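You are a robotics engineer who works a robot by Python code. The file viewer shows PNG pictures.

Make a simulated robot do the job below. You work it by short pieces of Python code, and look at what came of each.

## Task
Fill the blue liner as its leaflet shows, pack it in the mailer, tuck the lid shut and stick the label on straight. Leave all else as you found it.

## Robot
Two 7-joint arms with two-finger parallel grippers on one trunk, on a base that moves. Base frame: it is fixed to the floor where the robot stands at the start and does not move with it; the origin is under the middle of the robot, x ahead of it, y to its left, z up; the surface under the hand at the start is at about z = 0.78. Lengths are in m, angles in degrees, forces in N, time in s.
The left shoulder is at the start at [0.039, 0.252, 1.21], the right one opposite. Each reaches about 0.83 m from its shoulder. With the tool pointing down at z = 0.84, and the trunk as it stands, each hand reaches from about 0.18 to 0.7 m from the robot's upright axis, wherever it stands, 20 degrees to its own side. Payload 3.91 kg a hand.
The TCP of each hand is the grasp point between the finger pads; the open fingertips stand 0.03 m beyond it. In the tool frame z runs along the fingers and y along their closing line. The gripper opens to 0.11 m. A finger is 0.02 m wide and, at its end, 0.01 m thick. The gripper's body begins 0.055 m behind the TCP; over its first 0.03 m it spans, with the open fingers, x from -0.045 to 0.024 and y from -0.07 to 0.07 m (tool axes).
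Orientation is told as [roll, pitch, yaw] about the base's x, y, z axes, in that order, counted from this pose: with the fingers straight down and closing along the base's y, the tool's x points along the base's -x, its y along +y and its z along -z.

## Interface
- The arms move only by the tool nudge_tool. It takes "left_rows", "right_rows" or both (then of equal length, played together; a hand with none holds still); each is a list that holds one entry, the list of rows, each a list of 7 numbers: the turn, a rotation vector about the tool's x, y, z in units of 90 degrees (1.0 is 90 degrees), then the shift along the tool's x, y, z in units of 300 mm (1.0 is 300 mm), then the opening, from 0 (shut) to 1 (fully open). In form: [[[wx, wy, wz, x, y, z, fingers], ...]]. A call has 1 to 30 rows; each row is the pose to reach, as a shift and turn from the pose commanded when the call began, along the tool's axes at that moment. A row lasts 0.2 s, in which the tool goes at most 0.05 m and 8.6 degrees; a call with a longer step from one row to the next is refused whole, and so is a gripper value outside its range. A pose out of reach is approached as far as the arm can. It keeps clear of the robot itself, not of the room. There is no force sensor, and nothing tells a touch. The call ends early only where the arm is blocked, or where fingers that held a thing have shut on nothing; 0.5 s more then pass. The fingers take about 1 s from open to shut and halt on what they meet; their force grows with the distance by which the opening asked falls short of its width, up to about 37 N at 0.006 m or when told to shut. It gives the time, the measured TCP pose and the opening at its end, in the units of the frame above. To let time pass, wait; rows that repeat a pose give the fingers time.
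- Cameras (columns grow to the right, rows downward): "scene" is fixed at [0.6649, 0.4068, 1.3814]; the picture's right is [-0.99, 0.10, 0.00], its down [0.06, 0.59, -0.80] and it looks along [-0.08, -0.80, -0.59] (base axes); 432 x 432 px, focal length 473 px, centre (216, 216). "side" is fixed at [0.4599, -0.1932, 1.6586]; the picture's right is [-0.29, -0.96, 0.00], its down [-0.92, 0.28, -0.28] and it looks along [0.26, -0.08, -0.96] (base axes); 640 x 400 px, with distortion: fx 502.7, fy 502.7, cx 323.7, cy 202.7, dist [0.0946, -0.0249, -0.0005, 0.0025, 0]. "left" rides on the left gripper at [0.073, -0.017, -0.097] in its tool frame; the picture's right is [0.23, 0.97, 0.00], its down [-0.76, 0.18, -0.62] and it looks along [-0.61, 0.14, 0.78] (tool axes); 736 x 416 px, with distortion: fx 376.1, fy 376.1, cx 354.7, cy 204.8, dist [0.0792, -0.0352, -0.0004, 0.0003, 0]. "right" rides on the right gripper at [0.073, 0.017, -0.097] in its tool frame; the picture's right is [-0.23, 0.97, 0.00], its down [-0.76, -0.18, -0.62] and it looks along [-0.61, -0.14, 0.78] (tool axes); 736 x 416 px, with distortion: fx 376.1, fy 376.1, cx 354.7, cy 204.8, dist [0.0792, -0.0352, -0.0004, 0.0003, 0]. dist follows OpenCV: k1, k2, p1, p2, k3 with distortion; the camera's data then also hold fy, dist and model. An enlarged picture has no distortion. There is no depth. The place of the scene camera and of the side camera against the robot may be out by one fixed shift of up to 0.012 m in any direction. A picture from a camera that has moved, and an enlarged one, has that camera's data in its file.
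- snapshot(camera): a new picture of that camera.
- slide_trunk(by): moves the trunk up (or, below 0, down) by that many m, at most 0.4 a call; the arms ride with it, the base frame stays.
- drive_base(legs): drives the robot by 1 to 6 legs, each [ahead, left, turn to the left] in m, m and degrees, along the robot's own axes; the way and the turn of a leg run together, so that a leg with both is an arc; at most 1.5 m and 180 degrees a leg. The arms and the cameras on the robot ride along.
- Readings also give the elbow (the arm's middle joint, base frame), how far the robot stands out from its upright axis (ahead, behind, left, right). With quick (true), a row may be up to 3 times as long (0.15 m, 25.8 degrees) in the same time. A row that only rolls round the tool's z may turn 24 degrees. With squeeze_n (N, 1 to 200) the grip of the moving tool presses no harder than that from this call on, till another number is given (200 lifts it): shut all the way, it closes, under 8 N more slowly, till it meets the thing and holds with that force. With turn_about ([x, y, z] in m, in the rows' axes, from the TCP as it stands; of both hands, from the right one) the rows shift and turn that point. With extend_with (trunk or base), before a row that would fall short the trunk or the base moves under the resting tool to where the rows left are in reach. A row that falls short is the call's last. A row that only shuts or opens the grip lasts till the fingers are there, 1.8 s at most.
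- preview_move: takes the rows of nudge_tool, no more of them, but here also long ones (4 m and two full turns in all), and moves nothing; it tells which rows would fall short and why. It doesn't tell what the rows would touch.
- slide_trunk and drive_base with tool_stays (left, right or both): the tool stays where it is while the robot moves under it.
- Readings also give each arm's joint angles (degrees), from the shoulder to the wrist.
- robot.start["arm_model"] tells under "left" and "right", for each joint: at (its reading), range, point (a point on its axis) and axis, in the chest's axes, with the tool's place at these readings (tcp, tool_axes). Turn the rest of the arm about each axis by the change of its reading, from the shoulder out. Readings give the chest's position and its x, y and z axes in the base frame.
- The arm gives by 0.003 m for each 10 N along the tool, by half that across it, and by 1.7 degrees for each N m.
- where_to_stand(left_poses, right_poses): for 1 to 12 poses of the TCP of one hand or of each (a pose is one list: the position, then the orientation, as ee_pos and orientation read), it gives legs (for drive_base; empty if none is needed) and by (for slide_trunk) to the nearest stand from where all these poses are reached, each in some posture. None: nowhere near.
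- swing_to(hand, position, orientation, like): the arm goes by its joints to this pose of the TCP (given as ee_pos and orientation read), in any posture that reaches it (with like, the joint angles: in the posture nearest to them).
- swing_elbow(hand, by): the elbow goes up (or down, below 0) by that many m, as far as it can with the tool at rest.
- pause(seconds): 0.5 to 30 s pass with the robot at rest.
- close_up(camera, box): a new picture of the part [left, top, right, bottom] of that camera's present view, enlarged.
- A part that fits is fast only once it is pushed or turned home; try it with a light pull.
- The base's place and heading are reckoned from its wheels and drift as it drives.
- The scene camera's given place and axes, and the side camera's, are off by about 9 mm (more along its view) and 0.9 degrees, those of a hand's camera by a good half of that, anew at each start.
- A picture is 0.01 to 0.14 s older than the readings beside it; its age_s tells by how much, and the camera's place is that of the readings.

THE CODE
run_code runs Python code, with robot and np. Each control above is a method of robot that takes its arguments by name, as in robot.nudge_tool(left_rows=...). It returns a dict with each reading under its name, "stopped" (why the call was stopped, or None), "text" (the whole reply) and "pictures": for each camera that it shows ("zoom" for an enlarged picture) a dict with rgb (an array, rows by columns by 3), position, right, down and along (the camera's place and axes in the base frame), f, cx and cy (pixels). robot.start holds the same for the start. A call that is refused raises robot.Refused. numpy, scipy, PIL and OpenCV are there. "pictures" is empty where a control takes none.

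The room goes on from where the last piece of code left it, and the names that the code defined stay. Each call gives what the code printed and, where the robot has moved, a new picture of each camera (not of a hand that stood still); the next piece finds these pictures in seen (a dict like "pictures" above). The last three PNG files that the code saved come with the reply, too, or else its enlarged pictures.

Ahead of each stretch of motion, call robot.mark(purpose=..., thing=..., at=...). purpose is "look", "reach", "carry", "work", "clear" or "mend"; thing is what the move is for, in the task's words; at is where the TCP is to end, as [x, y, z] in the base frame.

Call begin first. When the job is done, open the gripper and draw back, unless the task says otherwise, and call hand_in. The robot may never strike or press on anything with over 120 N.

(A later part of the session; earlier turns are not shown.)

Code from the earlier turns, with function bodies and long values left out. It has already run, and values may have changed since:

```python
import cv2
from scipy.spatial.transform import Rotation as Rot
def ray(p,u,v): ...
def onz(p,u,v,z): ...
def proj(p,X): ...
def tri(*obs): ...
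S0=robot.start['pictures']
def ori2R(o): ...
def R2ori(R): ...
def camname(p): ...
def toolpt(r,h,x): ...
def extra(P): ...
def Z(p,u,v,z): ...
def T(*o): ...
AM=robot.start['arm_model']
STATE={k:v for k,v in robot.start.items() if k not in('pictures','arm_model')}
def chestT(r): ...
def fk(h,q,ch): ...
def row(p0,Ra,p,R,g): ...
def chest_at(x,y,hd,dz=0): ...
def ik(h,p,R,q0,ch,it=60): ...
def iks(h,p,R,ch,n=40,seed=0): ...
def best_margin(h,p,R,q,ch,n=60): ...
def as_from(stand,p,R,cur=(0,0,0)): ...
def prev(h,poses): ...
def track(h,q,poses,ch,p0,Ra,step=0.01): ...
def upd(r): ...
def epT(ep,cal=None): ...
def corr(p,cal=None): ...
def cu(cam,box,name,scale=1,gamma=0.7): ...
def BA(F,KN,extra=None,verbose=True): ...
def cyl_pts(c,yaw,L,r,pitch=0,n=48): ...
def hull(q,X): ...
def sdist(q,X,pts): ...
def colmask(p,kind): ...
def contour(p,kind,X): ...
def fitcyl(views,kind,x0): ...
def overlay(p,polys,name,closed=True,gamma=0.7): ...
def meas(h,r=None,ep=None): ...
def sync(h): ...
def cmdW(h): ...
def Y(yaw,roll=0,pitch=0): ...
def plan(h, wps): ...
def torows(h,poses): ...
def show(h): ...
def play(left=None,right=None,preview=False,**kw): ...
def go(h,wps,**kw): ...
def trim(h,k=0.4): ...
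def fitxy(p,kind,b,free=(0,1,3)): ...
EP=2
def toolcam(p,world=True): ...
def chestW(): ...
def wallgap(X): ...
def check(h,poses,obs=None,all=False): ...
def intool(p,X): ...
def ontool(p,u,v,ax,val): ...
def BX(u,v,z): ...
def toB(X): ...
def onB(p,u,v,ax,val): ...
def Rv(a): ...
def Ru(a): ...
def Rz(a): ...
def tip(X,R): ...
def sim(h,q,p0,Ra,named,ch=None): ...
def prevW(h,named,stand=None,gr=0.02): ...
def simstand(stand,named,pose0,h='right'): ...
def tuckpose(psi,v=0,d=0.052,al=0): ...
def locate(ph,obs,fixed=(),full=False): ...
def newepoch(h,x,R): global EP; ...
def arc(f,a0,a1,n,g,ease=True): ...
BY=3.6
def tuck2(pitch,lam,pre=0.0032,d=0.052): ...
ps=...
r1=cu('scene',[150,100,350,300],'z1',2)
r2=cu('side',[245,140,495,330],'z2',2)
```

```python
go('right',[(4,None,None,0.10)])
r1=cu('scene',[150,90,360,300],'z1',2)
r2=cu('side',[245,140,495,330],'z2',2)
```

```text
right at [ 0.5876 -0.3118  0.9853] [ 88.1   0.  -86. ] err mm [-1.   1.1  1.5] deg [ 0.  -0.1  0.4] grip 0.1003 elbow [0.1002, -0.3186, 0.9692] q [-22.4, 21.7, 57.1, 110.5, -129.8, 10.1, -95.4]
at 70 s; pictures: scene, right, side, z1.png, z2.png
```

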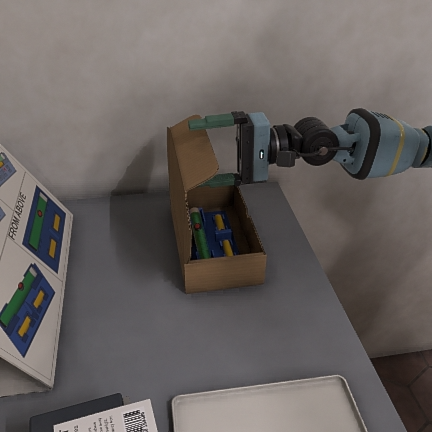

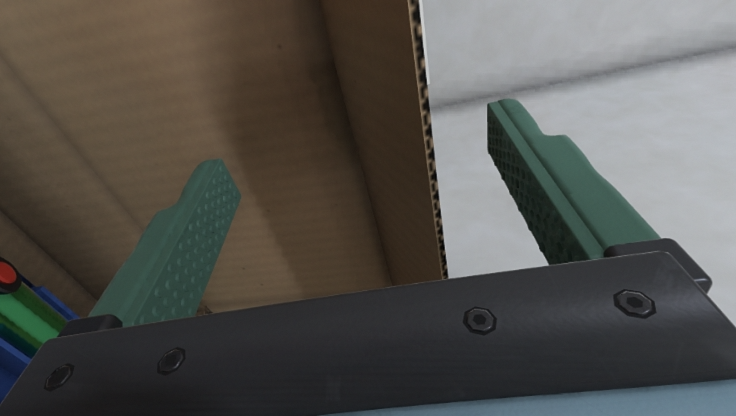

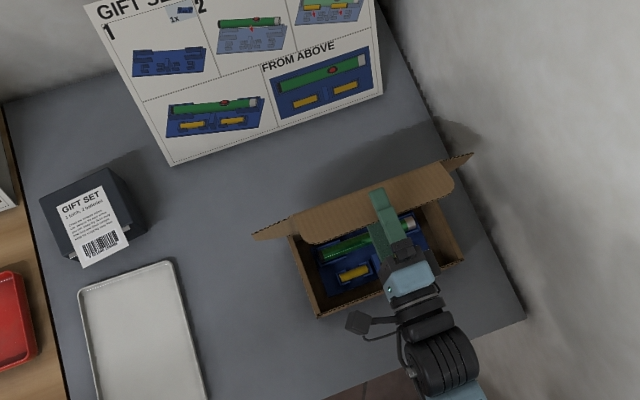

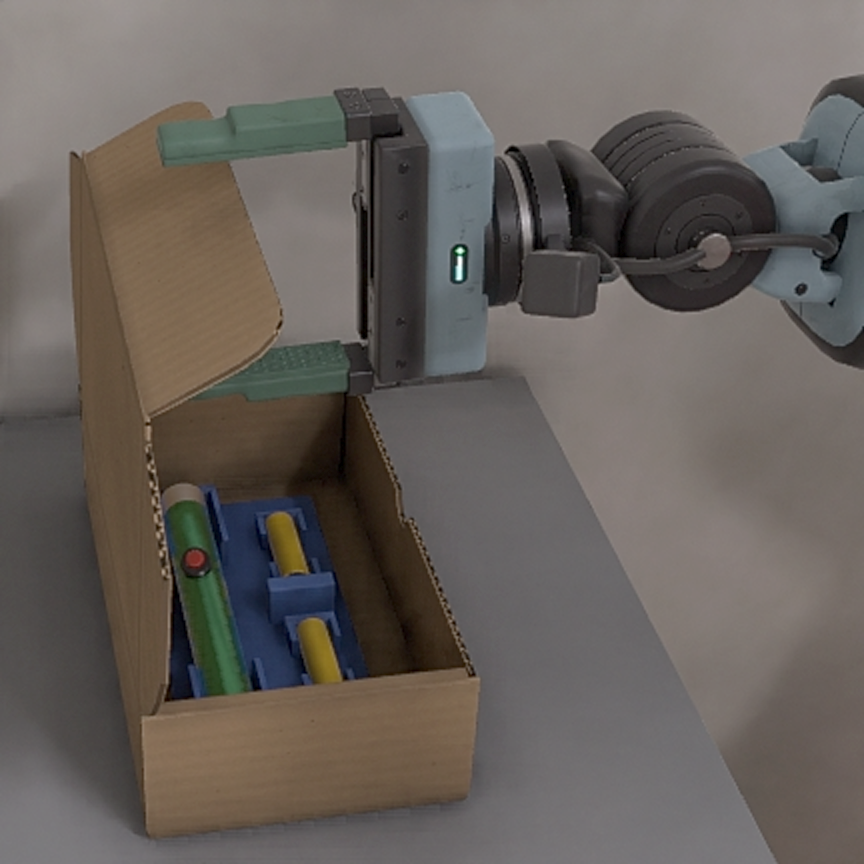

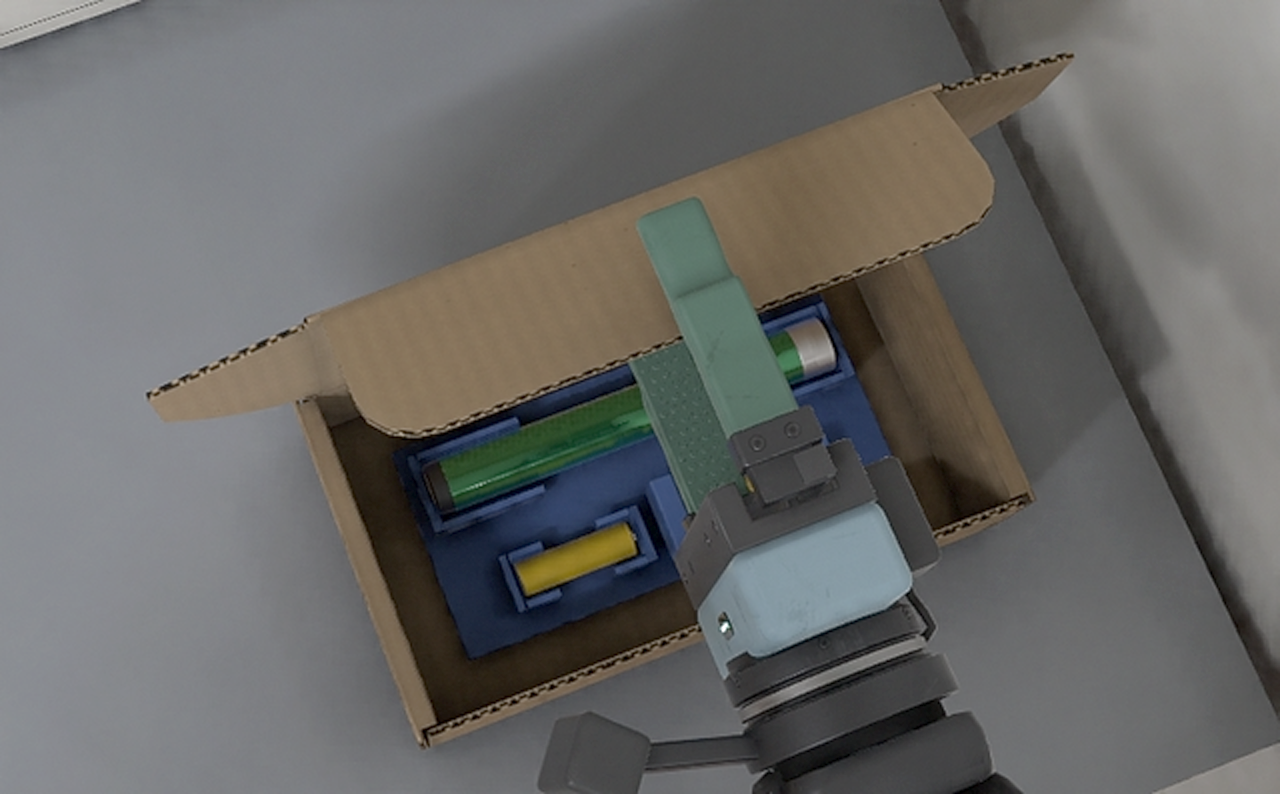

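```python
for n,o in {'FLt':[(r1,479,677),(r2,423,749)],'BLt':[(r1,142,717),(r2,295,401)],'creaseL':[(r1,150,415),(r2,317,318)],'creaseR':[(r1,85,153),(r2,932,92)],'Ldust':[(r1,163,578),(r2,147,395)],'Rdust':[(r1,71,152),(r2,1073,56)],'tipL':[(r1,281,320),(r2,401,435)]}.items():
    X,e=T(*o);print(n,toB(X),e)
print(onB(r2,1034,497,2,.849),onB(r2,423,749,2,.849))
print(onB(r1,150,415,1,.11),onB(r1,250,362,1,.11))
```

```text
FLt [-0.0641  0.1242  0.8491] [0.0014, 0.0014]
BLt [0.0764 0.1243 0.8486] [0.0008, 0.0008]
creaseL [0.0685 0.109  0.9833] [0.0006, 0.0006]
creaseR [ 0.0692 -0.1111  0.9835] [0.0004, 0.0004]
Ldust [0.0719 0.1706 0.955 ] [0.0002, 0.0002]
Rdust [ 0.0712 -0.1733  0.9546] [0.0004, 0.0004]
tipL [0.0174 0.0982 1.0123] [0.0001, 0.0001]
[-0.0608 -0.1271  0.849 ] [-0.0654  0.1247  0.849 ]
[0.068  0.11   0.9837] [0.0308 0.11   1.0027]
at 70 s; pictures: none, as the robot has not moved
```

```python
BO=BX(0.0068,-0.001,0);BY=4.3;RB=Rz(BY)
print('box',BO,'tray edge',Z(S0['side'],174,266,.79),Z(S0['side'],207,398,.79))
_M={}
for h in('left','right'):
    m=AM[h];a=np.array(m['axis']);a/=np.linalg.norm(a,axis=1)[:,None];K=np.array([np.cross(np.eye(3),x) for x in a]);TA=np.array(m['tool_axes']).T;U,_,Vt=np.linalg.svd(TA)
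    _M[h]=(a,K,K@K,np.array(m['point']),np.array(m['at']),np.array(m['tcp']),U@Vt,np.array(m['range']))
I3=np.eye(3)
def fk(h,q,ch):
    a,K,K2,Pn,at,tcp,TA,rg=_M[h];d=np.radians(np.asarray(q)-at)
    Rs=I3+np.sin(d)[:,None,None]*K+(1-np.cos(d))[:,None,None]*K2
    t,R=ch;pts=np.empty((7,3));axs=np.empty((7,3))
    for i in range(7):
        pts[i]=R@Pn[i]+t;axs[i]=R@a[i];R=R@Rs[i];t=pts[i]-R@Pn[i]
    return R@tcp+t,R@TA,pts,axs
def ik(h,p,R,q0,ch,it=60):
    q=np.array(q0,float);rg=_M[h][-1]
    for i in range(it):
        pp,RR,pts,ax=fk(h,q,ch)
        e=np.concatenate([p-pp,0.3*cv2.Rodrigues(R@RR.T)[0][:,0]]);n=np.sqrt(e@e)
        if n<3e-4: break
        r=pp-pts;J=np.vstack([(ax[:,[1,2,0]]*r[:,[2,0,1]]-ax[:,[2,0,1]]*r[:,[1,2,0]]).T,0.3*ax.T])
        dq=J.T@np.linalg.solve(J@J.T+1e-4*np.eye(6),e)
        bl=((q<=rg[:,0]+3.01)&(dq<0))|((q>=rg[:,1]-3.01)&(dq>0))
        if bl.any(): J[:,bl]=0;dq=J.T@np.linalg.solve(J@J.T+1e-4*np.eye(6),e)
        dq=np.degrees(dq);dq*=min(1,15/(np.abs(dq).max()+1e-9))
        q=np.clip(q+dq,rg[:,0]+3,rg[:,1]-3)
    return q,n,pts
print(fk('right',STATE['right_joint angles'],chestW())[0])
LL=0.133
def lidT(lam):  # lid frame: origin on the hinge, x back-side normal, y left, z along the lid
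    return BX(0.069,0,0.849),Rv(lam)@RB
def flappose(side,phi,lam,beta,flip=False,w=0.038,s=0.086,back=0):
    H,Rl=lidT(lam);Rf=Rl@Rz(side*phi)
    Rt=Rot.from_euler('x',-side*beta,degrees=True).as_matrix()@Y(side*90+(180 if flip else 0))
    X=H+Rl@[0,side*0.114,s]+Rf@[0,side*w,0];R=Rf@Rt
    return X-R[:,2]*(0.03+back),R
def corner(theta,psi,a=0.02,d=0.03,v=0.0,back=0):
    th=np.radians(theta);ph=np.radians(theta-psi);l=np.array([-np.cos(th),np.sin(th)]);t=np.array([-np.cos(ph),np.sin(ph)])
    K=np.array([0.069,0.849])+LL*l;A=K-a*l+0.0015*np.array([l[1],-l[0]]);B=K+d*t+0.0015*np.array([t[1],-t[0]])
    m=(A+B)/2;pitch=np.degrees(np.arctan2(*(A-B)[::-1]));R=Rv(pitch)@Y(BY-90)
    return BX(m[0],v,m[1])-R[:,2]*(0.03+back),R,np.linalg.norm(A-B)
def seqs(bR,bL,flipL,flipR=False):
    Rb=Y(BY-90)
    Rs=[('out',tuck2(60,2,0,0.10)),('pre',flappose(-1,0,2,bR,flipR,back=0.05))]+[('f%d'%a,flappose(-1,a,2,bR,flipR)) for a in(0,45,93)]+[('l42',flappose(-1,93,42,bR,flipR)),('out',flappose(-1,93,42,bR,flipR,back=0.09)),('cpre',corner(48,57,back=0.04)[:2]),('c0',corner(48,57)[:2]),('c1',corner(35,108)[:2]),('c2',corner(20,108)[:2]),('shut',tip(BX(-0.06,0,.847),Rb))]
    Ls=[('pre',flappose(1,0,2,bL,flipL,back=0.05))]+[('f%d'%a,flappose(1,a,2,bL,flipL)) for a in(0,45,93)]+[('l42',flappose(1,93,42,bL,flipL)),('out',flappose(1,93,42,bL,flipL,back=0.05)),('via',tip(BX(0.0,0.18,0.93),Rz(-30)@Rv(30)@Y(BY+(0 if flipL else 150)))),('stop',tip(BX(0.08,0.02,.83),Ru(-30)@Y(BY+(-90 if flipL else 90))))]
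    return Rs,Ls
t,E=epT(EP);cur=np.r_[(E@np.r_[STATE['robot x, y, heading'][:2],0]+t)[:2],40.9-0.6]
def evalu(stand,box,bR,bL,flipL,flipR=False,verbose=False):
    global BO,BY,RB
    sv=BO,BY,RB
    try:
        a=tuck2(60,2,0);BO=np.array([box[0],box[1],0]);BY=box[2];RB=Rz(BY);b=tuck2(60,2,0)
        q=track('right',STATE['right_joint angles'],[a,b],chestW(),*cmdW('right'),step=.02)[-1][0];w=1
        for s in np.linspace(0,1,10):
            ch=chest_at(*(cur+(np.array(stand[:3])-cur)*s));q,e,pts=ik('right',*b,q,ch,10);w=min(w,wallgap(pts[3])-.08)
        Rs,Ls=seqs(bR,bL,flipL,flipR);ql=STATE['left_joint angles'];pl,Rl_,_,_=fk('left',ql,ch)
        if verbose: print('drive',round(w,3),q.round());sim('right',q,*b,Rs,ch);sim('left',ql,pl,Rl_,Ls,ch);return
        o1=track('right',q,[x for n,x in Rs],ch,*b,step=.02);o2=track('left',ql,[x for n,x in Ls],ch,pl,Rl_,step=.02)
        w=min([w]+[min(wallgap(o[2][3])-.08,wallgap(o[2][5])-.06) for o in o1])
        return round(max(o[1] for o in o1),3),round(max(o[1] for o in o2),3),round(w,3)
    finally: BO,BY,RB=sv
import time;t0=time.time()
for stand in[(0.08,0.1,0),(0.08,0.1,-10),(0.08,0.06,0),(0.08,0.12,-18),(0.04,0.1,-10)]:
  for box in[(0.55,-0.125,4),(0.51,-0.14,-8)]:
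    for flipL in(True,False):
        print(stand,box,flipL,[float(x) for x in evalu(stand,box,28,30,flipL)])
print(time.time()-t0)
```

```text
box [ 0.579  -0.3135  0.    ] tray edge [0.6598 0.0149 0.79  ] [0.4394 0.0096 0.79  ]
[ 0.587  -0.3127  0.986 ]
(0.08, 0.1, 0) (0.55, -0.125, 4) True [0.046, 0.176, 0.015]
(0.08, 0.1, 0) (0.55, -0.125, 4) False [0.046, 0.017, 0.015]
(0.08, 0.1, 0) (0.51, -0.14, -8) True [0.146, 0.197, -0.005]
(0.08, 0.1, 0) (0.51, -0.14, -8) False [0.146, 0.015, -0.005]
(0.08, 0.1, -10) (0.55, -0.125, 4) True [0.039, 0.112, 0.031]
(0.08, 0.1, -10) (0.55, -0.125, 4) False [0.039, 0.016, 0.031]
(0.08, 0.1, -10) (0.51, -0.14, -8) True [0.186, 0.161, 0.034]
(0.08, 0.1, -10) (0.51, -0.14, -8) False [0.186, 0.004, 0.034]
(0.08, 0.06, 0) (0.55, -0.125, 4) True [0.033, 0.143, -0.001]
(0.08, 0.06, 0) (0.55, -0.125, 4) False [0.033, 0.011, -0.001]
(0.08, 0.06, 0) (0.51, -0.14, -8) True [0.166, 0.194, -0.032]
(0.08, 0.06, 0) (0.51, -0.14, -8) False [0.166, 0.0, -0.032]
(0.08, 0.12, -18) (0.55, -0.125, 4) True [0.284, 0.082, 0.054]
(0.08, 0.12, -18) (0.55, -0.125, 4) False [0.284, 0.013, 0.054]
(0.08, 0.12, -18) (0.51, -0.14, -8) True [0.134, 0.129, 0.019]
(0.08, 0.12, -18) (0.51, -0.14, -8) False [0.134, 0.005, 0.019]
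(0.04, 0.1, -10) (0.55, -0.125, 4) True [0.027, 0.109, 0.051]
(0.04, 0.1, -10) (0.55, -0.125, 4) False [0.027, 0.0, 0.051]
(0.04, 0.1, -10) (0.51, -0.14, -8) True [0.186, 0.199, 0.052]
(0.04, 0.1, -10) (0.51, -0.14, -8) False [0.186, 0.0, 0.052]
3.2614870071411133
at 70 s; pictures: none, as the robot has not moved
```

```python
evalu((0.04,0.1,-10),(0.56,-0.13,4.3),28,30,False,verbose=True)
evalu((0.07,0.12,-8),(0.57,-0.13,4.3),28,30,False,verbose=True)
```

```text
drive 0.055 [  98.   43.  -96.  115. -161.   59.   -9.]
     out 0.002 [  97   47  -93  125 -161   65   -9] elb [ 0.23 -0.42  1.16] wr [ 0.38 -0.15  1.13] wall 0.055
     pre 0.012 [ 105   15  -90    5  -63   96 -114] elb [ 0.33 -0.31  1.19] wr [ 0.63 -0.4   1.17] wall 0.077
      f0 0.008 [ 101   13  -90    5  -62   92 -114] elb [ 0.34 -0.29  1.17] wr [ 0.63 -0.38  1.13] wall 0.098
     f45 0.084 [ 99  14 -88   5 -62  79 -75] elb [ 0.35 -0.26  1.16] wr [ 0.63 -0.39  1.12] wall 0.09
     f93 0.153 [100   4 -96   5 -77  67 -13] elb [ 0.36 -0.2   1.16] wr [ 0.66 -0.28  1.12] wall 0.193
     l42 0.218 [  64   12  -23    5  -24   47 -135] elb [ 0.28 -0.25  1.  ] wr [ 0.48 -0.35  0.79] wall 0.131
     out 0.283 [  57   18  -15    5  -29   66 -135] elb [ 0.24 -0.29  0.98] wr [ 0.4  -0.41  0.75] wall 0.075
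    cpre 0.071 [105 -10 -82   5 -99 108 -89] elb [ 0.37 -0.12  1.2 ] wr [ 0.68 -0.12  1.18] wall 0.341
      c0 0.076 [101 -10 -82   5 -99 105 -89] elb [ 0.37 -0.12  1.18] wr [ 0.67 -0.12  1.14] wall 0.341
      c1 0.228 [ 95  -9 -84   5 -98  67 -91] elb [ 0.36 -0.13  1.14] wr [ 0.66 -0.14  1.08] wall 0.331
      c2 0.269 [ 85  -7 -83   5 -95  39 -98] elb [ 0.34 -0.14  1.09] wr [ 0.63 -0.15  0.97] wall 0.316
    shut 0.131 [ 91 -10 -89   5 -95  87 -89] elb [ 0.35 -0.12  1.12] wr [ 0.65 -0.13  1.03] wall 0.338
     pre 0.0 [ 116   28 -110   86  -70   47  -27] elb [0.45 0.42 1.24] wr [0.6  0.16 1.17] wall 0.638
      f0 0.0 [ 111   23 -111   81  -72   43  -27] elb [0.45 0.39 1.22] wr [0.6  0.14 1.13] wall 0.613
     f45 0.0 [ 122   15 -124   98 -114   42   68] elb [0.45 0.35 1.28] wr [0.5  0.08 1.12] wall 0.568
     f93 0.0 [ 118   -2 -119   85 -109   71  112] elb [0.44 0.25 1.26] wr [ 0.46 -0.03  1.12] wall 0.454
     l42 0.0 [ 106  -20 -137   88 -142   98  147] elb [0.4  0.16 1.18] wr [ 0.33 -0.04  0.96] wall 0.452
     out 0.0 [ 104  -20 -132   94 -144  107  146] elb [0.4  0.16 1.17] wr [ 0.28 -0.05  0.97] wall 0.45
     via 0.0 [ 137    5 -140  110 -118   37   75] elb [0.42 0.3  1.35] wr [0.45 0.1  1.12] wall 0.583
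    stop 0.0 [  93  -11 -108   25  -58   49  -51] elb [0.41 0.2  1.12] wr [0.63 0.01 1.02] wall 0.481
drive 0.063 [  80.   50.  -75.  121. -161.   62.  -22.]
     out 0.005 [  77   54  -70  131 -161   68  -22] elb [ 0.23 -0.41  1.11] wr [ 0.39 -0.15  1.13] wall 0.063
     pre 0.0 [ 100   30  -71   28  -79   96 -104] elb [ 0.35 -0.32  1.18] wr [ 0.65 -0.4   1.17] wall 0.071
      f0 0.0 [  95   30  -70   34  -79   91 -102] elb [ 0.35 -0.32  1.15] wr [ 0.65 -0.38  1.13] wall 0.094
     f45 0.0 [ 86  54 -70  82 -88  64 -36] elb [ 0.24 -0.41  1.14] wr [ 0.55 -0.35  1.13] wall 0.061
     f93 0.0 [  85   54  -74  103 -123   67   42] elb [ 0.24 -0.41  1.13] wr [ 0.5  -0.24  1.12] wall 0.06
     l42 0.0 [  12   27   -5  115 -161   35   10] elb [ 0.05 -0.28  0.91] wr [ 0.36 -0.25  0.96] wall 0.204
     out 0.0 [  -4   30    4  132 -159   36   13] elb [-0.03 -0.29  0.93] wr [ 0.27 -0.26  0.99] wall 0.198
    cpre 0.0 [ 93  27 -69  80 -98 112 -51] elb [ 0.35 -0.3   1.14] wr [ 0.6  -0.13  1.19] wall 0.164
      c0 0.0 [  89   29  -70   82 -100  108  -51] elb [ 0.34 -0.31  1.12] wr [ 0.59 -0.13  1.15] wall 0.159
      c1 0.0 [  72   50  -71  123 -142   76  -31] elb [ 0.24 -0.4   1.08] wr [ 0.41 -0.14  1.09] wall 0.078
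      c2 0.029 [  44   51  -50  126 -161   67  -38] elb [ 0.18 -0.41  1.05] wr [ 0.37 -0.17  1.03] wall 0.067
    shut 0.0 [  79   39  -76  100 -113   89  -44] elb [ 0.29 -0.35  1.08] wr [ 0.51 -0.13  1.07] wall 0.118
     pre 0.0 [ 116   23 -110   87  -71   45  -23] elb [0.47 0.43 1.25] wr [0.61 0.16 1.17] wall 0.637
      f0 0.0 [ 112   18 -111   81  -73   42  -23] elb [0.48 0.4  1.22] wr [0.61 0.14 1.13] wall 0.612
     f45 0.0 [ 122    9 -123   97 -114   43   71] elb [0.47 0.35 1.28] wr [0.51 0.08 1.12] wall 0.567
     f93 0.0 [ 118   -8 -118   82 -108   71  113] elb [0.45 0.25 1.25] wr [ 0.47 -0.03  1.12] wall 0.454
     l42 0.0 [  99  -20 -130   84 -151  103  139] elb [0.42 0.19 1.14] wr [ 0.34 -0.04  0.96] wall 0.451
     out 0.002 [  96  -20 -125   90 -154  112  137] elb [0.42 0.19 1.13] wr [ 0.29 -0.04  0.97] wall 0.45
     via 0.0 [ 125   10 -125  109 -119   52   66] elb [0.47 0.35 1.29] wr [0.46 0.1  1.12] wall 0.583
    stop 0.0 [  91  -17 -101   19  -66   51  -51] elb [0.42 0.2  1.11] wr [0.64 0.01 1.02] wall 0.481
at 70 s; pictures: none, as the robot has not moved
```

```python
def seqs(bR,bL,flipL,flipR=False):
    Rb=Y(BY-90);RL=Y(11.3-90,90)
    Rs=[('out',tuck2(60,2,0,0.10)),('pre',flappose(-1,0,2,bR,flipR,back=0.04))]+[('f%d'%a,flappose(-1,a,2,bR,flipR)) for a in(0,45,93)]+[('l46',flappose(-1,93,46,bR,flipR)),('out',flappose(-1,93,46,bR,flipR,back=0.05)),('cpre',corner(44,62,back=0.04)[:2]),('c0',corner(44,62)[:2]),('c1',corner(32,108)[:2]),('c2',corner(20,108)[:2]),('shut',tip(BX(-0.06,0,.847),Rb))]
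    Ls=[('pre',flappose(1,0,2,bL,flipL,back=0.05))]+[('f%d'%a,flappose(1,a,2,bL,flipL)) for a in(0,45,93)]+[('l46',flappose(1,93,46,bL,flipL)),('out',flappose(1,93,46,bL,flipL,back=0.04)),('via',tip(BX(0.0,0.18,0.93),Rz(-30)@Rv(30)@Y(BY+240))),('stop',tip(BX(0.08,0.03,.83),Ru(-35)@Rb)),('lpre',tip([0.62,0.085,0.89],Y(11.3-90,70))),('label',tip([0.705,0.10,0.853],RL)),('back',tip([0.6,0.08,0.92],Y(-100,80))),('stick',tip(BX(0,0.045,0.875),Rz(-90)@Y(BY-90,78)))]
    return Rs,Ls
res=[]
for x in(0.03,0.06,0.09):
  for y in(0.08,0.11,0.14):
    for hd in(-14,-7,0):
      for box in[(0.58,-0.14,4.3),(0.55,-0.14,4.3),(0.56,-0.14,-3)]:
        r=[float(a) for a in evalu((x,y,hd),box,28,30,False)];res.append((r[0]+r[1]+max(0,0.05-r[2]),(x,y,hd),box,r))
res.sort(key=lambda a:a[0])
for r in res[:14]: print(r)
evalu(res[0][1],res[0][2],28,30,False,verbose=True)
```

```text
(0.258, (0.09, 0.11, -7), (0.58, -0.14, 4.3), [0.027, 0.226, 0.045])
(0.266, (0.09, 0.14, -14), (0.55, -0.14, 4.3), [0.033, 0.233, 0.062])
(0.268, (0.03, 0.08, -14), (0.58, -0.14, 4.3), [0.048, 0.22, 0.054])
(0.268, (0.06, 0.08, -7), (0.58, -0.14, 4.3), [0.029, 0.22, 0.031])
(0.273, (0.09, 0.11, -14), (0.55, -0.14, 4.3), [0.034, 0.236, 0.047])
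(0.276, (0.06, 0.08, -14), (0.55, -0.14, 4.3), [0.03, 0.23, 0.034])
(0.278, (0.09, 0.11, -7), (0.55, -0.14, 4.3), [0.04, 0.226, 0.038])
(0.28600000000000003, (0.09, 0.08, -14), (0.58, -0.14, 4.3), [0.03, 0.238, 0.032])
(0.29000000000000004, (0.06, 0.08, -7), (0.55, -0.14, 4.3), [0.036, 0.22, 0.016])
(0.29400000000000004, (0.03, 0.14, 0), (0.55, -0.14, 4.3), [0.024, 0.27, 0.062])
(0.29700000000000004, (0.03, 0.11, 0), (0.55, -0.14, 4.3), [0.025, 0.272, 0.052])
(0.30100000000000005, (0.09, 0.08, -7), (0.58, -0.14, 4.3), [0.036, 0.229, 0.014])
(0.304, (0.03, 0.14, -7), (0.55, -0.14, 4.3), [0.018, 0.286, 0.071])
(0.30999999999999994, (0.09, 0.08, -14), (0.55, -0.14, 4.3), [0.04, 0.238, 0.018])
drive 0.056 [  76.   52.  -71.  124. -161.   64.  -23.]
     out 0.007 [  72   56  -66  133 -161   70  -23] elb [ 0.24 -0.42  1.1 ] wr [ 0.4  -0.16  1.13] wall 0.05
     pre 0.0 [ 95  36 -66  41 -81  95 -98] elb [ 0.35 -0.35  1.16] wr [ 0.66 -0.41  1.16] wall 0.065
      f0 0.0 [ 91  36 -66  43 -81  91 -97] elb [ 0.35 -0.35  1.14] wr [ 0.66 -0.39  1.13] wall 0.084
     f45 0.0 [ 81  56 -65  85 -90  65 -34] elb [ 0.26 -0.43  1.13] wr [ 0.56 -0.36  1.13] wall 0.045
     f93 0.0 [  79   56  -68  107 -125   69   42] elb [ 0.25 -0.43  1.12] wr [ 0.51 -0.25  1.12] wall 0.045
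     l46 0.0 [   7   25   -2  116 -161   27    8] elb [ 0.05 -0.28  0.91] wr [ 0.36 -0.26  0.94] wall 0.203
     out 0.0 [  -3   27    3  124 -160   27    9] elb [ 0.   -0.28  0.92] wr [ 0.31 -0.27  0.96] wall 0.202
    cpre 0.0 [  84   33  -60   95 -104  112  -46] elb [ 0.35 -0.34  1.11] wr [ 0.58 -0.14  1.19] wall 0.131
      c0 0.0 [  81   34  -62   95 -107  108  -47] elb [ 0.34 -0.34  1.09] wr [ 0.57 -0.14  1.15] wall 0.129
      c1 0.0 [  62   51  -63  127 -149   77  -32] elb [ 0.24 -0.41  1.06] wr [ 0.41 -0.15  1.08] wall 0.067
      c2 0.027 [  34   48  -39  128 -161   69  -44] elb [ 0.18 -0.41  1.03] wr [ 0.38 -0.18  1.04] wall 0.065
    shut 0.0 [  80   42  -78  103 -112   88  -42] elb [ 0.31 -0.37  1.09] wr [ 0.52 -0.14  1.07] wall 0.098
     pre 0.0 [ 117   23 -110   88  -72   45  -21] elb [0.49 0.42 1.25] wr [0.62 0.15 1.17] wall 0.627
      f0 0.0 [ 112   18 -111   82  -74   42  -21] elb [0.49 0.39 1.22] wr [0.62 0.13 1.13] wall 0.602
     f45 0.0 [ 122    9 -122   98 -115   44   72] elb [0.49 0.34 1.28] wr [0.52 0.07 1.12] wall 0.557
     f93 0.0 [ 118   -9 -117   83 -108   73  113] elb [0.47 0.24 1.25] wr [ 0.48 -0.04  1.12] wall 0.443
     l46 0.0 [  92  -20 -128   82 -161  108  135] elb [0.43 0.19 1.11] wr [ 0.34 -0.05  0.93] wall 0.441
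     out 0.014 [  92  -20 -126   87 -161  112  135] elb [0.43 0.19 1.11] wr [ 0.31 -0.05  0.95] wall 0.443
     via 0.0 [  95   19  -93  110 -132   80  136] elb [0.48 0.39 1.14] wr [0.47 0.09 1.12] wall 0.572
    stop 0.0 [  80   -9  -68   38 -104   55  136] elb [0.44 0.24 1.07] wr [0.65 0.02 1.01] wall 0.496
    lpre 0.159 [  84   13  -84   97 -161   98  169] elb [0.47 0.37 1.08] wr [0.5  0.06 1.08] wall 0.543
   label 0.226 [  91   -1 -101   60 -161   78  169] elb [0.47 0.29 1.11] wr [0.59 0.02 1.01] wall 0.498
    back 0.166 [  90   25  -90  115 -161   84  169] elb [0.47 0.43 1.11] wr [0.46 0.12 1.11] wall 0.61
   stick 0.0 [  85   14 -108   74 -141  -19  121] elb [0.46 0.37 1.07] wr [0.56 0.12 0.92] wall 0.599
at 70 s; pictures: none, as the robot has not moved
```

```python
def corner(theta,psi,pitch=22,d=0.03,v=0.0,back=0):
    th=np.radians(theta);ph=np.radians(theta-psi);l=np.array([-np.cos(th),np.sin(th)]);t=np.array([-np.cos(ph),np.sin(ph)])
    K=np.array([0.069,0.849])+LL*l;nl=np.array([l[1],-l[0]]);B=K+d*t+0.0015*np.array([t[1],-t[0]])
    e=np.array([np.cos(np.radians(pitch)),np.sin(np.radians(pitch))]);g=(0.0015+(K-B)@nl)/(e@nl)
    m=B+e*g/2;R=Rv(pitch)@Y(BY-90)
    return BX(m[0],v,m[1])-R[:,2]*(0.03+back),R,g
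_s=seqs
def seqs(*a):
    R_,L_=_s(*a);return R_,L_[:8]
res=[]
for x in(0.04,0.065):
  for y in(0.11,0.135,0.16):
    for hd in(-14,-8,-2):
      for box in[(0.58,-0.14,4.3),(0.56,-0.14,4.3),(0.56,-0.14,-3)]:
        r=[float(a) for a in evalu((x,y,hd),box,28,30,False)];res.append((round(r[0]+r[1]+max(0,0.06-r[2]),3),(x,y,hd),box,r))
res.sort(key=lambda a:a[0])
for r in res[:12]: print(r)
evalu((0.065,0.135,-8),(0.565,-0.14,2),28,30,False,verbose=True)
```

```text
(0.02, (0.065, 0.135, -8), (0.56, -0.14, 4.3), [0.0, 0.02, 0.061])
(0.026, (0.065, 0.11, -8), (0.56, -0.14, 4.3), [0.005, 0.01, 0.049])
(0.028, (0.065, 0.11, -14), (0.58, -0.14, 4.3), [0.028, 0.0, 0.06])
(0.03, (0.065, 0.135, -8), (0.58, -0.14, 4.3), [0.015, 0.015, 0.067])
(0.039, (0.04, 0.11, -2), (0.56, -0.14, 4.3), [0.005, 0.026, 0.052])
(0.04, (0.065, 0.16, -8), (0.56, -0.14, -3), [0.007, 0.028, 0.055])
(0.044, (0.04, 0.135, -2), (0.56, -0.14, 4.3), [0.0, 0.044, 0.061])
(0.044, (0.065, 0.11, -2), (0.58, -0.14, 4.3), [0.006, 0.027, 0.049])
(0.045, (0.065, 0.135, -2), (0.58, -0.14, 4.3), [0.0, 0.045, 0.06])
(0.046, (0.04, 0.11, -14), (0.58, -0.14, 4.3), [0.046, 0.0, 0.064])
(0.05, (0.065, 0.16, -14), (0.58, -0.14, 4.3), [0.047, 0.003, 0.085])
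(0.051, (0.065, 0.135, -2), (0.56, -0.14, 4.3), [0.002, 0.049, 0.061])
drive 0.068 [  75.   52.  -69.  121. -161.   62.  -25.]
     out 0.004 [  70   56  -63  131 -161   68  -25] elb [ 0.21 -0.4   1.09] wr [ 0.38 -0.15  1.13] wall 0.074
     pre 0.0 [  98   31  -65   27  -84   97 -105] elb [ 0.34 -0.31  1.17] wr [ 0.63 -0.41  1.16] wall 0.063
      f0 0.0 [  93   31  -64   31  -84   93 -103] elb [ 0.34 -0.31  1.15] wr [ 0.63 -0.39  1.13] wall 0.082
     f45 0.0 [ 80  55 -62  81 -90  67 -37] elb [ 0.23 -0.4   1.12] wr [ 0.53 -0.36  1.13] wall 0.073
     f93 0.0 [  78   56  -65  103 -124   69   39] elb [ 0.22 -0.4   1.12] wr [ 0.49 -0.25  1.12] wall 0.072
     l46 0.0 [   9   26   -2  113 -161   27    9] elb [ 0.03 -0.26  0.91] wr [ 0.34 -0.25  0.94] wall 0.224
     out 0.0 [   0   28    3  122 -160   28   10] elb [-0.02 -0.26  0.92] wr [ 0.29 -0.25  0.96] wall 0.223
    cpre 0.0 [  67   44  -46  123 -126  101  -42] elb [ 0.24 -0.36  1.06] wr [ 0.43 -0.14  1.18] wall 0.111
      c0 0.0 [  64   43  -48  119 -131   96  -44] elb [ 0.24 -0.36  1.05] wr [ 0.44 -0.14  1.14] wall 0.117
      c1 0.0 [  61   42  -51  115 -135   90  -46] elb [ 0.23 -0.35  1.03] wr [ 0.45 -0.14  1.1 ] wall 0.122
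      c2 0.0 [  58   43  -52  114 -137   87  -46] elb [ 0.22 -0.35  1.02] wr [ 0.45 -0.14  1.08] wall 0.124
    shut 0.0 [  64   36  -54   99 -123  101  -51] elb [ 0.26 -0.32  1.03] wr [ 0.51 -0.14  1.07] wall 0.149
     pre 0.0 [ 115   19 -108   80  -69   47  -27] elb [0.47 0.41 1.24] wr [0.61 0.15 1.17] wall 0.625
      f0 0.0 [ 110   13 -109   74  -70   44  -28] elb [0.47 0.38 1.21] wr [0.62 0.12 1.13] wall 0.6
     f45 0.0 [ 125    3 -127   92 -108   37   67] elb [0.46 0.33 1.29] wr [0.51 0.08 1.12] wall 0.559
     f93 0.0 [ 121  -14 -123   76 -101   65  109] elb [0.43 0.23 1.27] wr [ 0.47 -0.04  1.12] wall 0.448
     l46 0.006 [  93  -20 -128   79 -161  103  133] elb [0.41 0.2  1.11] wr [ 0.33 -0.04  0.94] wall 0.456
     out 0.013 [  93  -20 -126   85 -161  110  134] elb [0.41 0.2  1.11] wr [ 0.29 -0.03  0.95] wall 0.461
     via 0.0 [  94   16  -90  104 -132   78  131] elb [0.46 0.4  1.13] wr [0.46 0.09 1.12] wall 0.577
    stop 0.006 [ 85 -20 -72  14 -90  53 121] elb [0.4 0.2 1.1] wr [0.63 0.02 1.01] wall 0.497
at 70 s; pictures: none, as the robot has not moved
```

```python
R60=Rv(60.5)@Y(BY-90-0.3);X=BX(0.062,0,0.9808);pp=X-R60[:,2]*0.052
robot.mark(purpose='reach',thing='mailer',at=list(map(float,pp)))
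go('right',[(6,pp,R60,0.016),(1,None,None,0.0)],squeeze_n=30)
dd=np.array([0.565,-0.138,0])-BO
ps=plan('right',[(2,pp+dd*0.05+[0,0,0.0015],None,None),(10,pp+dd+[0,0,0.0015],None,None)])
check('right',ps)
robot.mark(purpose='carry',thing='mailer',at=list(map(float,pp+dd)))
play(right=ps)
```

```text
right at [ 0.5962 -0.3107  1.0085] [ 60.7   0.3 -85.9] err mm [0.5 1.5 2.1] deg [ 0.1 -0.2 -0.1] grip 0.0021 elbow [0.1477, -0.3537, 1.0063] q [-24.4, 33.0, 66.5, 115.8, -131.1, 50.9, -81.4]
min lid gap 0.11 wall gap 0.124 max err 0.0023 end q [  -5.   31.   42.  133. -161.   70.  -62.] elbow [ 0.1887 -0.2901  0.9485]
right at [ 0.5814 -0.1351  1.0094] [ 60.7   0.4 -85.5] err mm [-0.3  1.6  1.5] deg [ 0.2 -0.2  0.3] grip 0.0021 elbow [0.1992, -0.3025, 0.9575] q [-8.0, 33.1, 41.1, 134.4, -161.7, 69.0, -58.1]
at 75 s; pictures: scene, right, side
```

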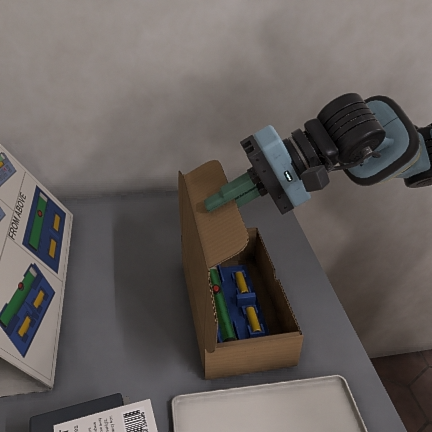

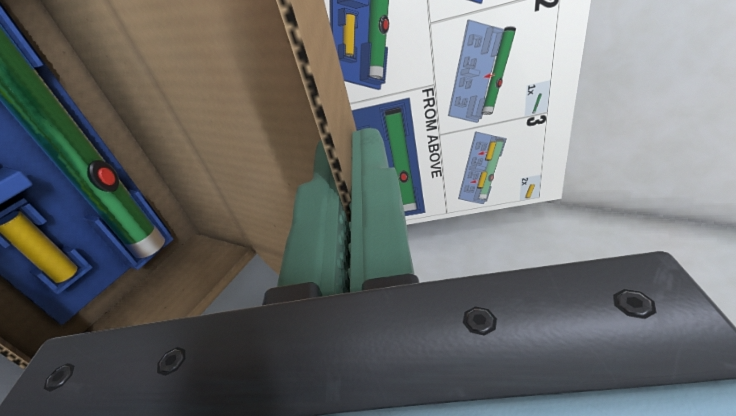

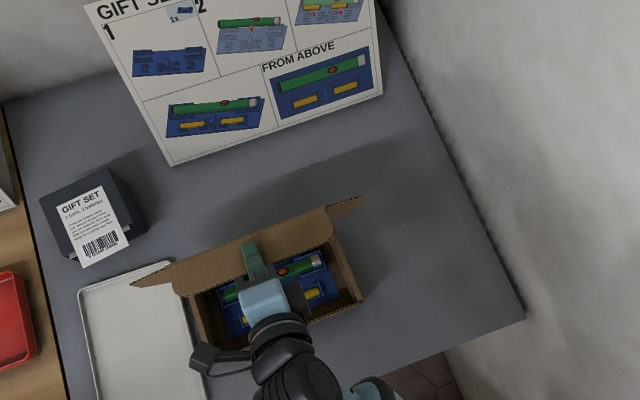

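```python
BO=np.array([0.565,-0.138,0])
c,R=cmdW('right');out=c-R[:,2]*0.055+RB@[0,-0.03,0]
robot.mark(purpose='clear',thing='mailer',at=list(map(float,out)))
ps=plan('right',[(1,None,None,0.03),(4,out,None,0.03)])
q=track('right',STATE['right_joint angles'],[(out,R)],chestW(),c,R)[0][0]
for s in np.linspace(0,1,7):
    ch=chest_at(*(cur+(np.array([0.07,0.12,-9])-cur)*s));q,e,pts=ik('right',out,R,q,ch);print(q.round(),round(e,3),round(wallgap(pts[3])-.08,3))
play(right=ps)
robot.mark(purpose='reach',thing='lid',at=[0.50,0.10,1.025])
r=upd(robot.drive_base(legs=[[0.136,0.013,-50]],tool_stays='right'));print(r['text'])
s1=cu('scene',[160,150,400,390],'z1',2.5)
s2=cu('right',[0,0,736,416],'z2',2)
s3=cu('left',[0,0,736,416],'z3',2)
```

```text
[ -15.   28.   53.  141. -153.   71.  -63.] 0.008 0.161
[  -6.   33.   40.  141. -156.   73.  -62.] 0.009 0.152
[   2.   37.   27.  141. -159.   75.  -60.] 0.005 0.143
[  10.   44.   11.  140. -161.   75.  -53.] 0.0 0.113
[  22.   51.   -6.  138. -161.   73.  -46.] 0.001 0.089
[  34.   46.  -19.  135. -161.   73.  -50.] 0.0 0.102
[  41.   40.  -27.  132. -160.   73.  -54.] 0.0 0.121
right at [ 0.5349 -0.1689  1.0378] [ 60.3   0.4 -85.5] err mm [-1.3  1.3  2.8] deg [0.1 0.2 0.3] grip 0.0301 elbow [0.16, -0.3232, 0.9725] q [-16.5, 29.7, 53.8, 142.4, -152.2, 71.2, -61.1]
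t: 84.4
left_ee_pos: [0.4941, 0.0934, 1.0251]
left_orientation: [0.0, -0.1, -10.2]
left_grip_width: 0.11
left_joint angles: [123.9, 20.4, -107.8, 104.9, -78.3, 74.8, -99.3]
left_elbow: [0.4691, 0.3956, 1.2901]
right_ee_pos: [0.5281, -0.1766, 1.0378]
right_orientation: [60.7, 0.2, -86.5]
right_grip_width: 0.0301
right_joint angles: [39.4, 33.6, -22.1, 130.9, -160.2, 75.3, -61.5]
right_elbow: [0.153, -0.3281, 0.9557]
trunk travel left (down, up): [-0.466, 0.049]
robot x, y, heading: [0.0636, 0.1215, -10.4]
stands out: [0.551, 0.28, 0.406, 0.502]
chest position: [0.0832, 0.1179, 1.2162]
chest axes: [[0.9355, -0.1718, -0.3088], [0.1807, 0.9835, 0.0001], [0.3037, -0.0559, 0.9511]]
at 84 s; pictures: scene, right, left, side, z1.png, z2.png, z3.png
```

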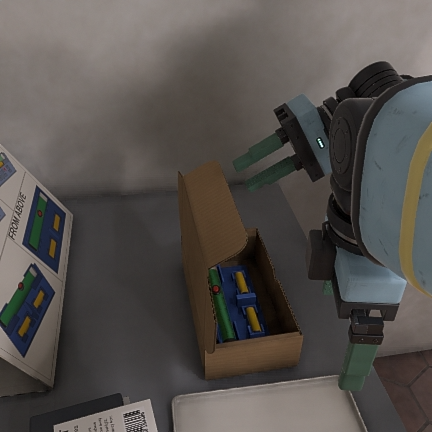

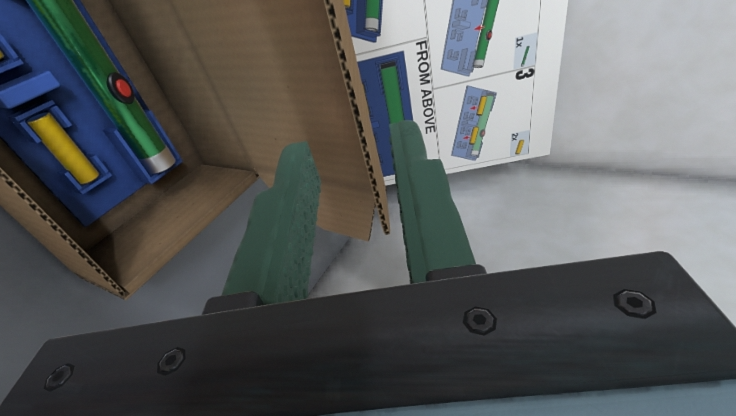

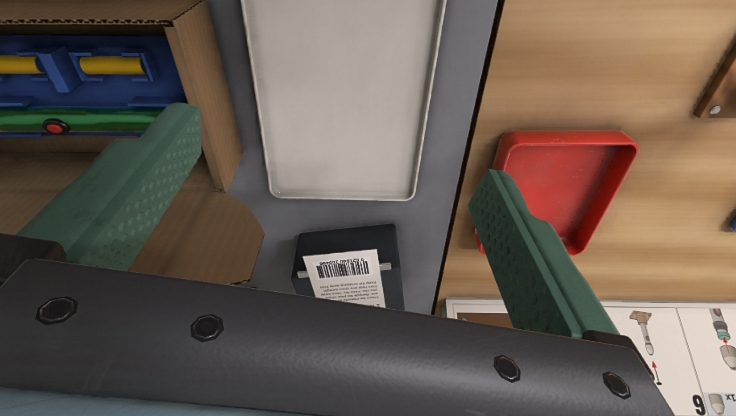

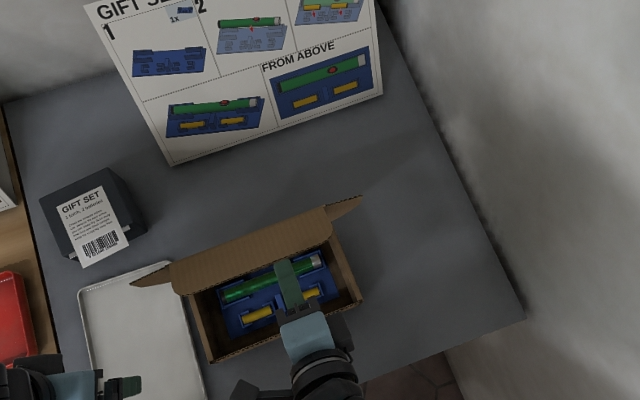

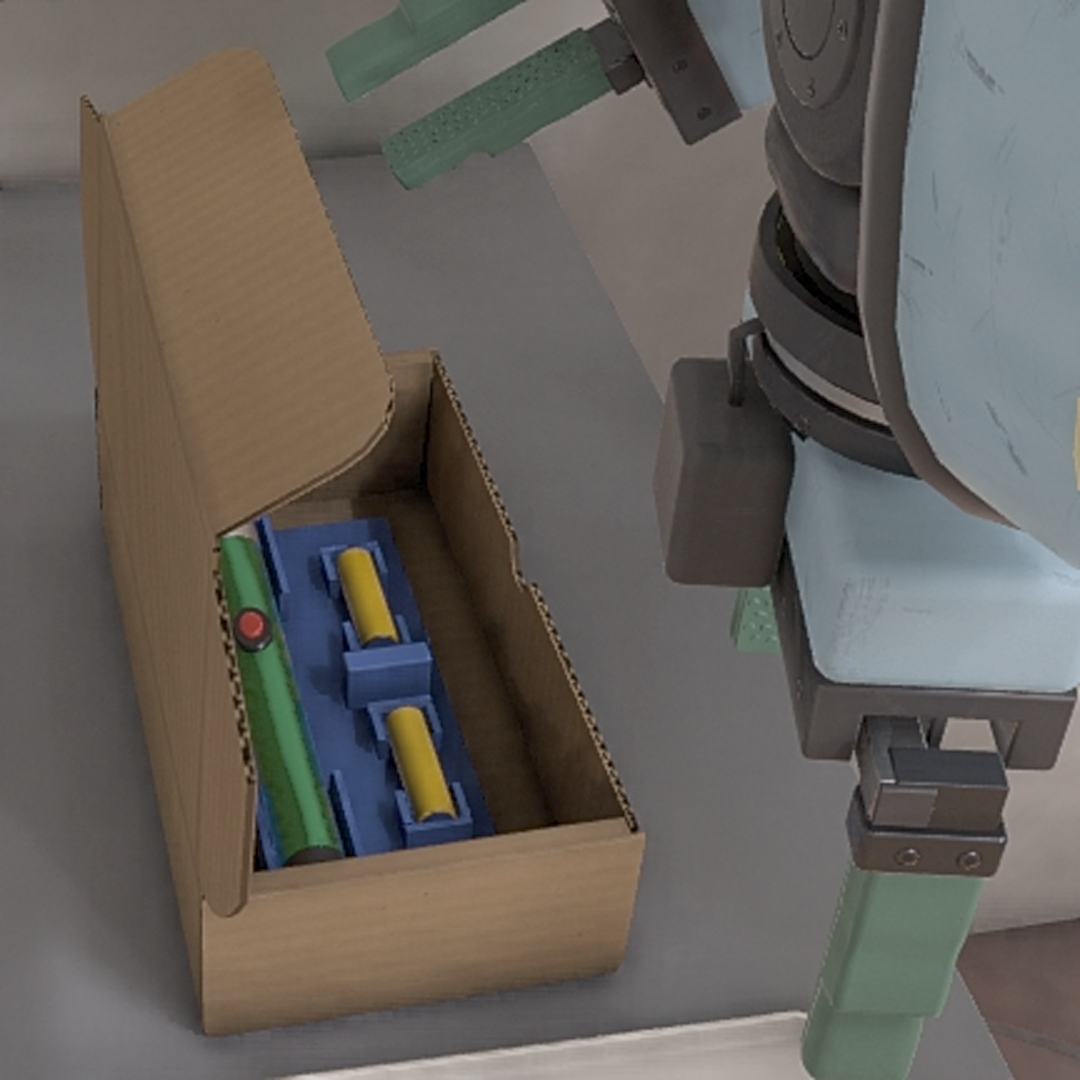

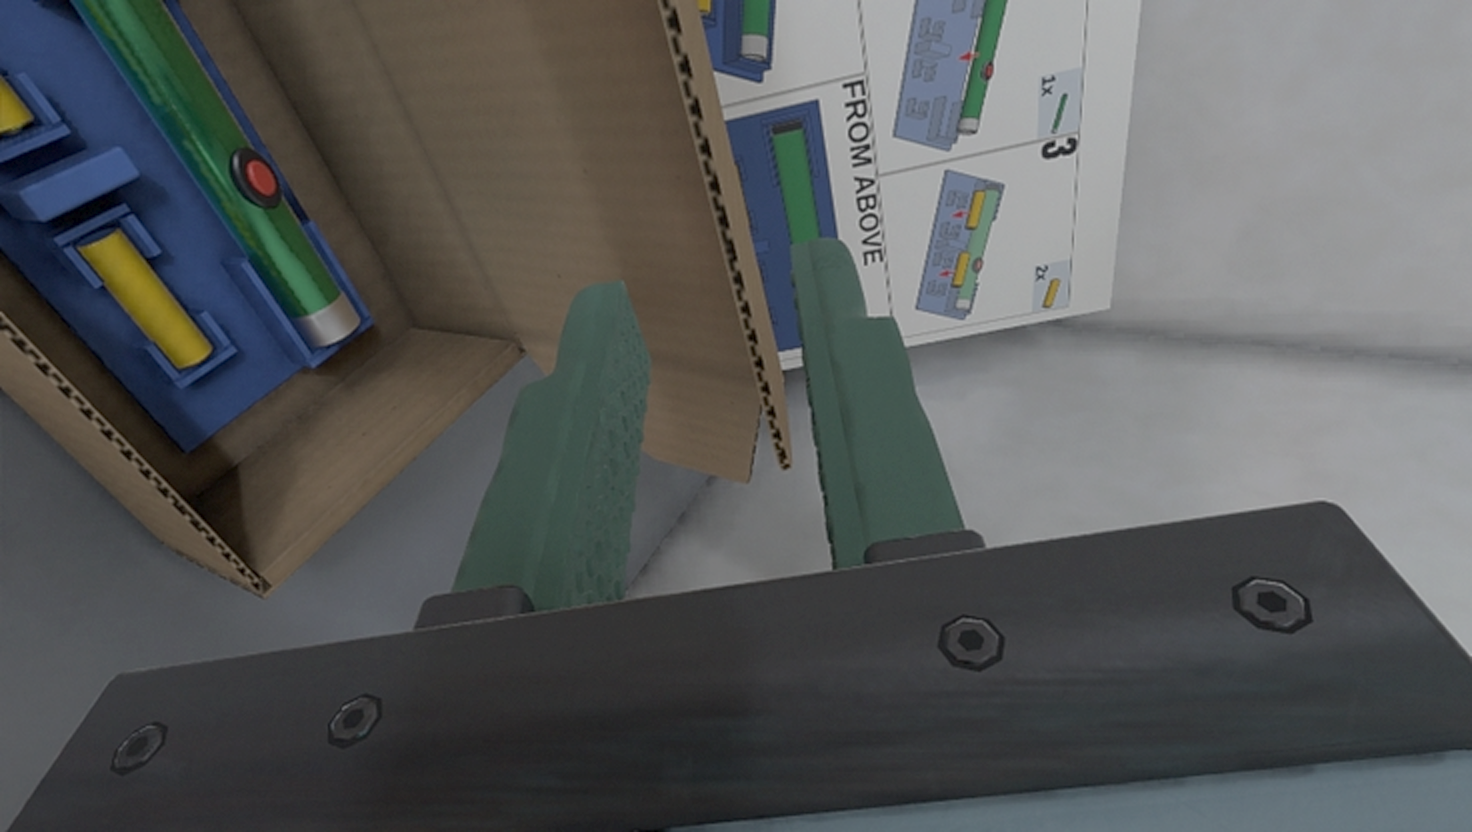

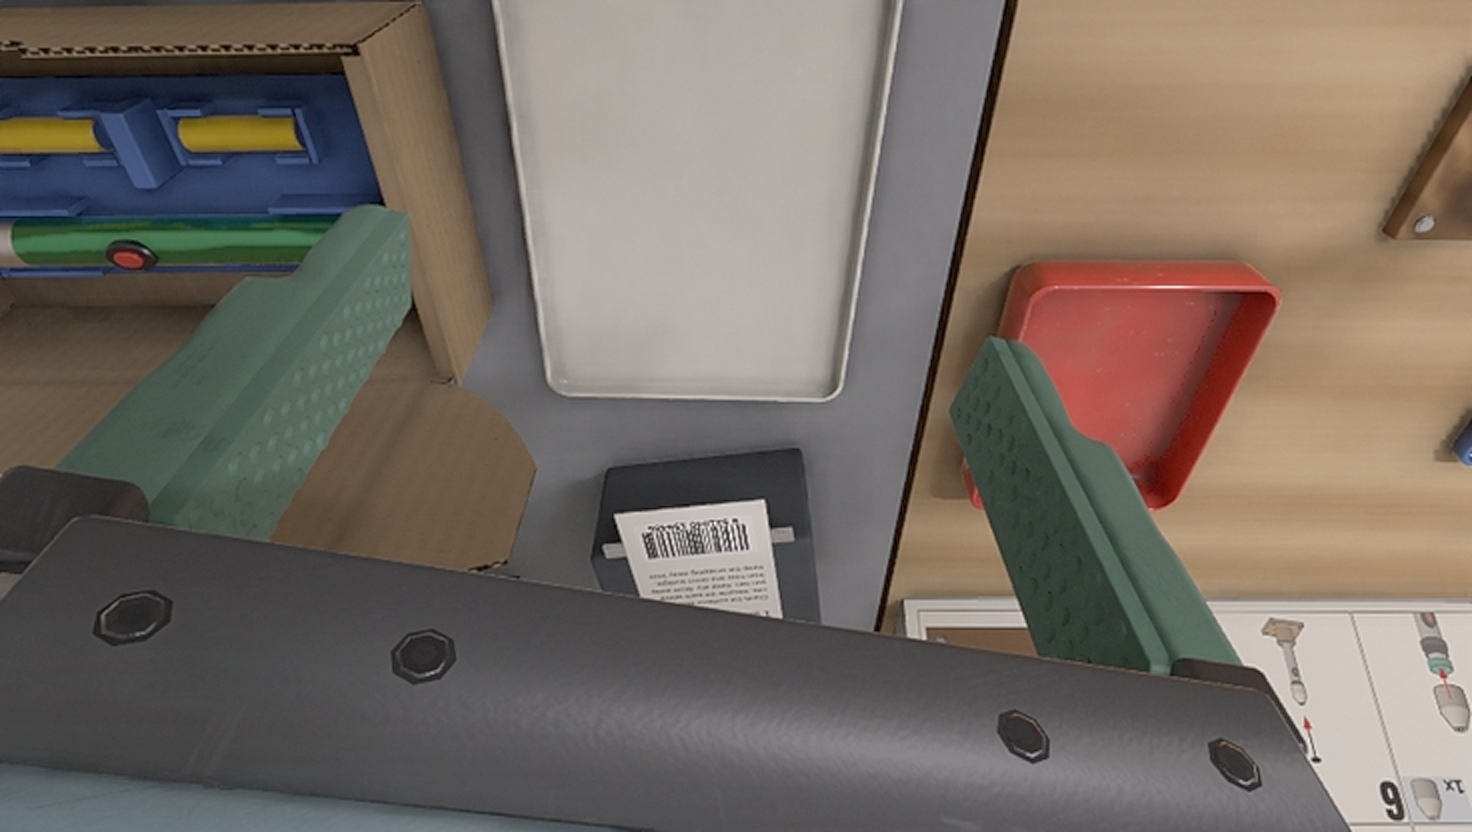

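```python
s4=cu('side',[120,185,380,370],'z1',2.5)
s5=cu('left',[130,150,300,300],'z2',1.5)
```

```text
at 84 s; pictures: z1.png, z2.png
```

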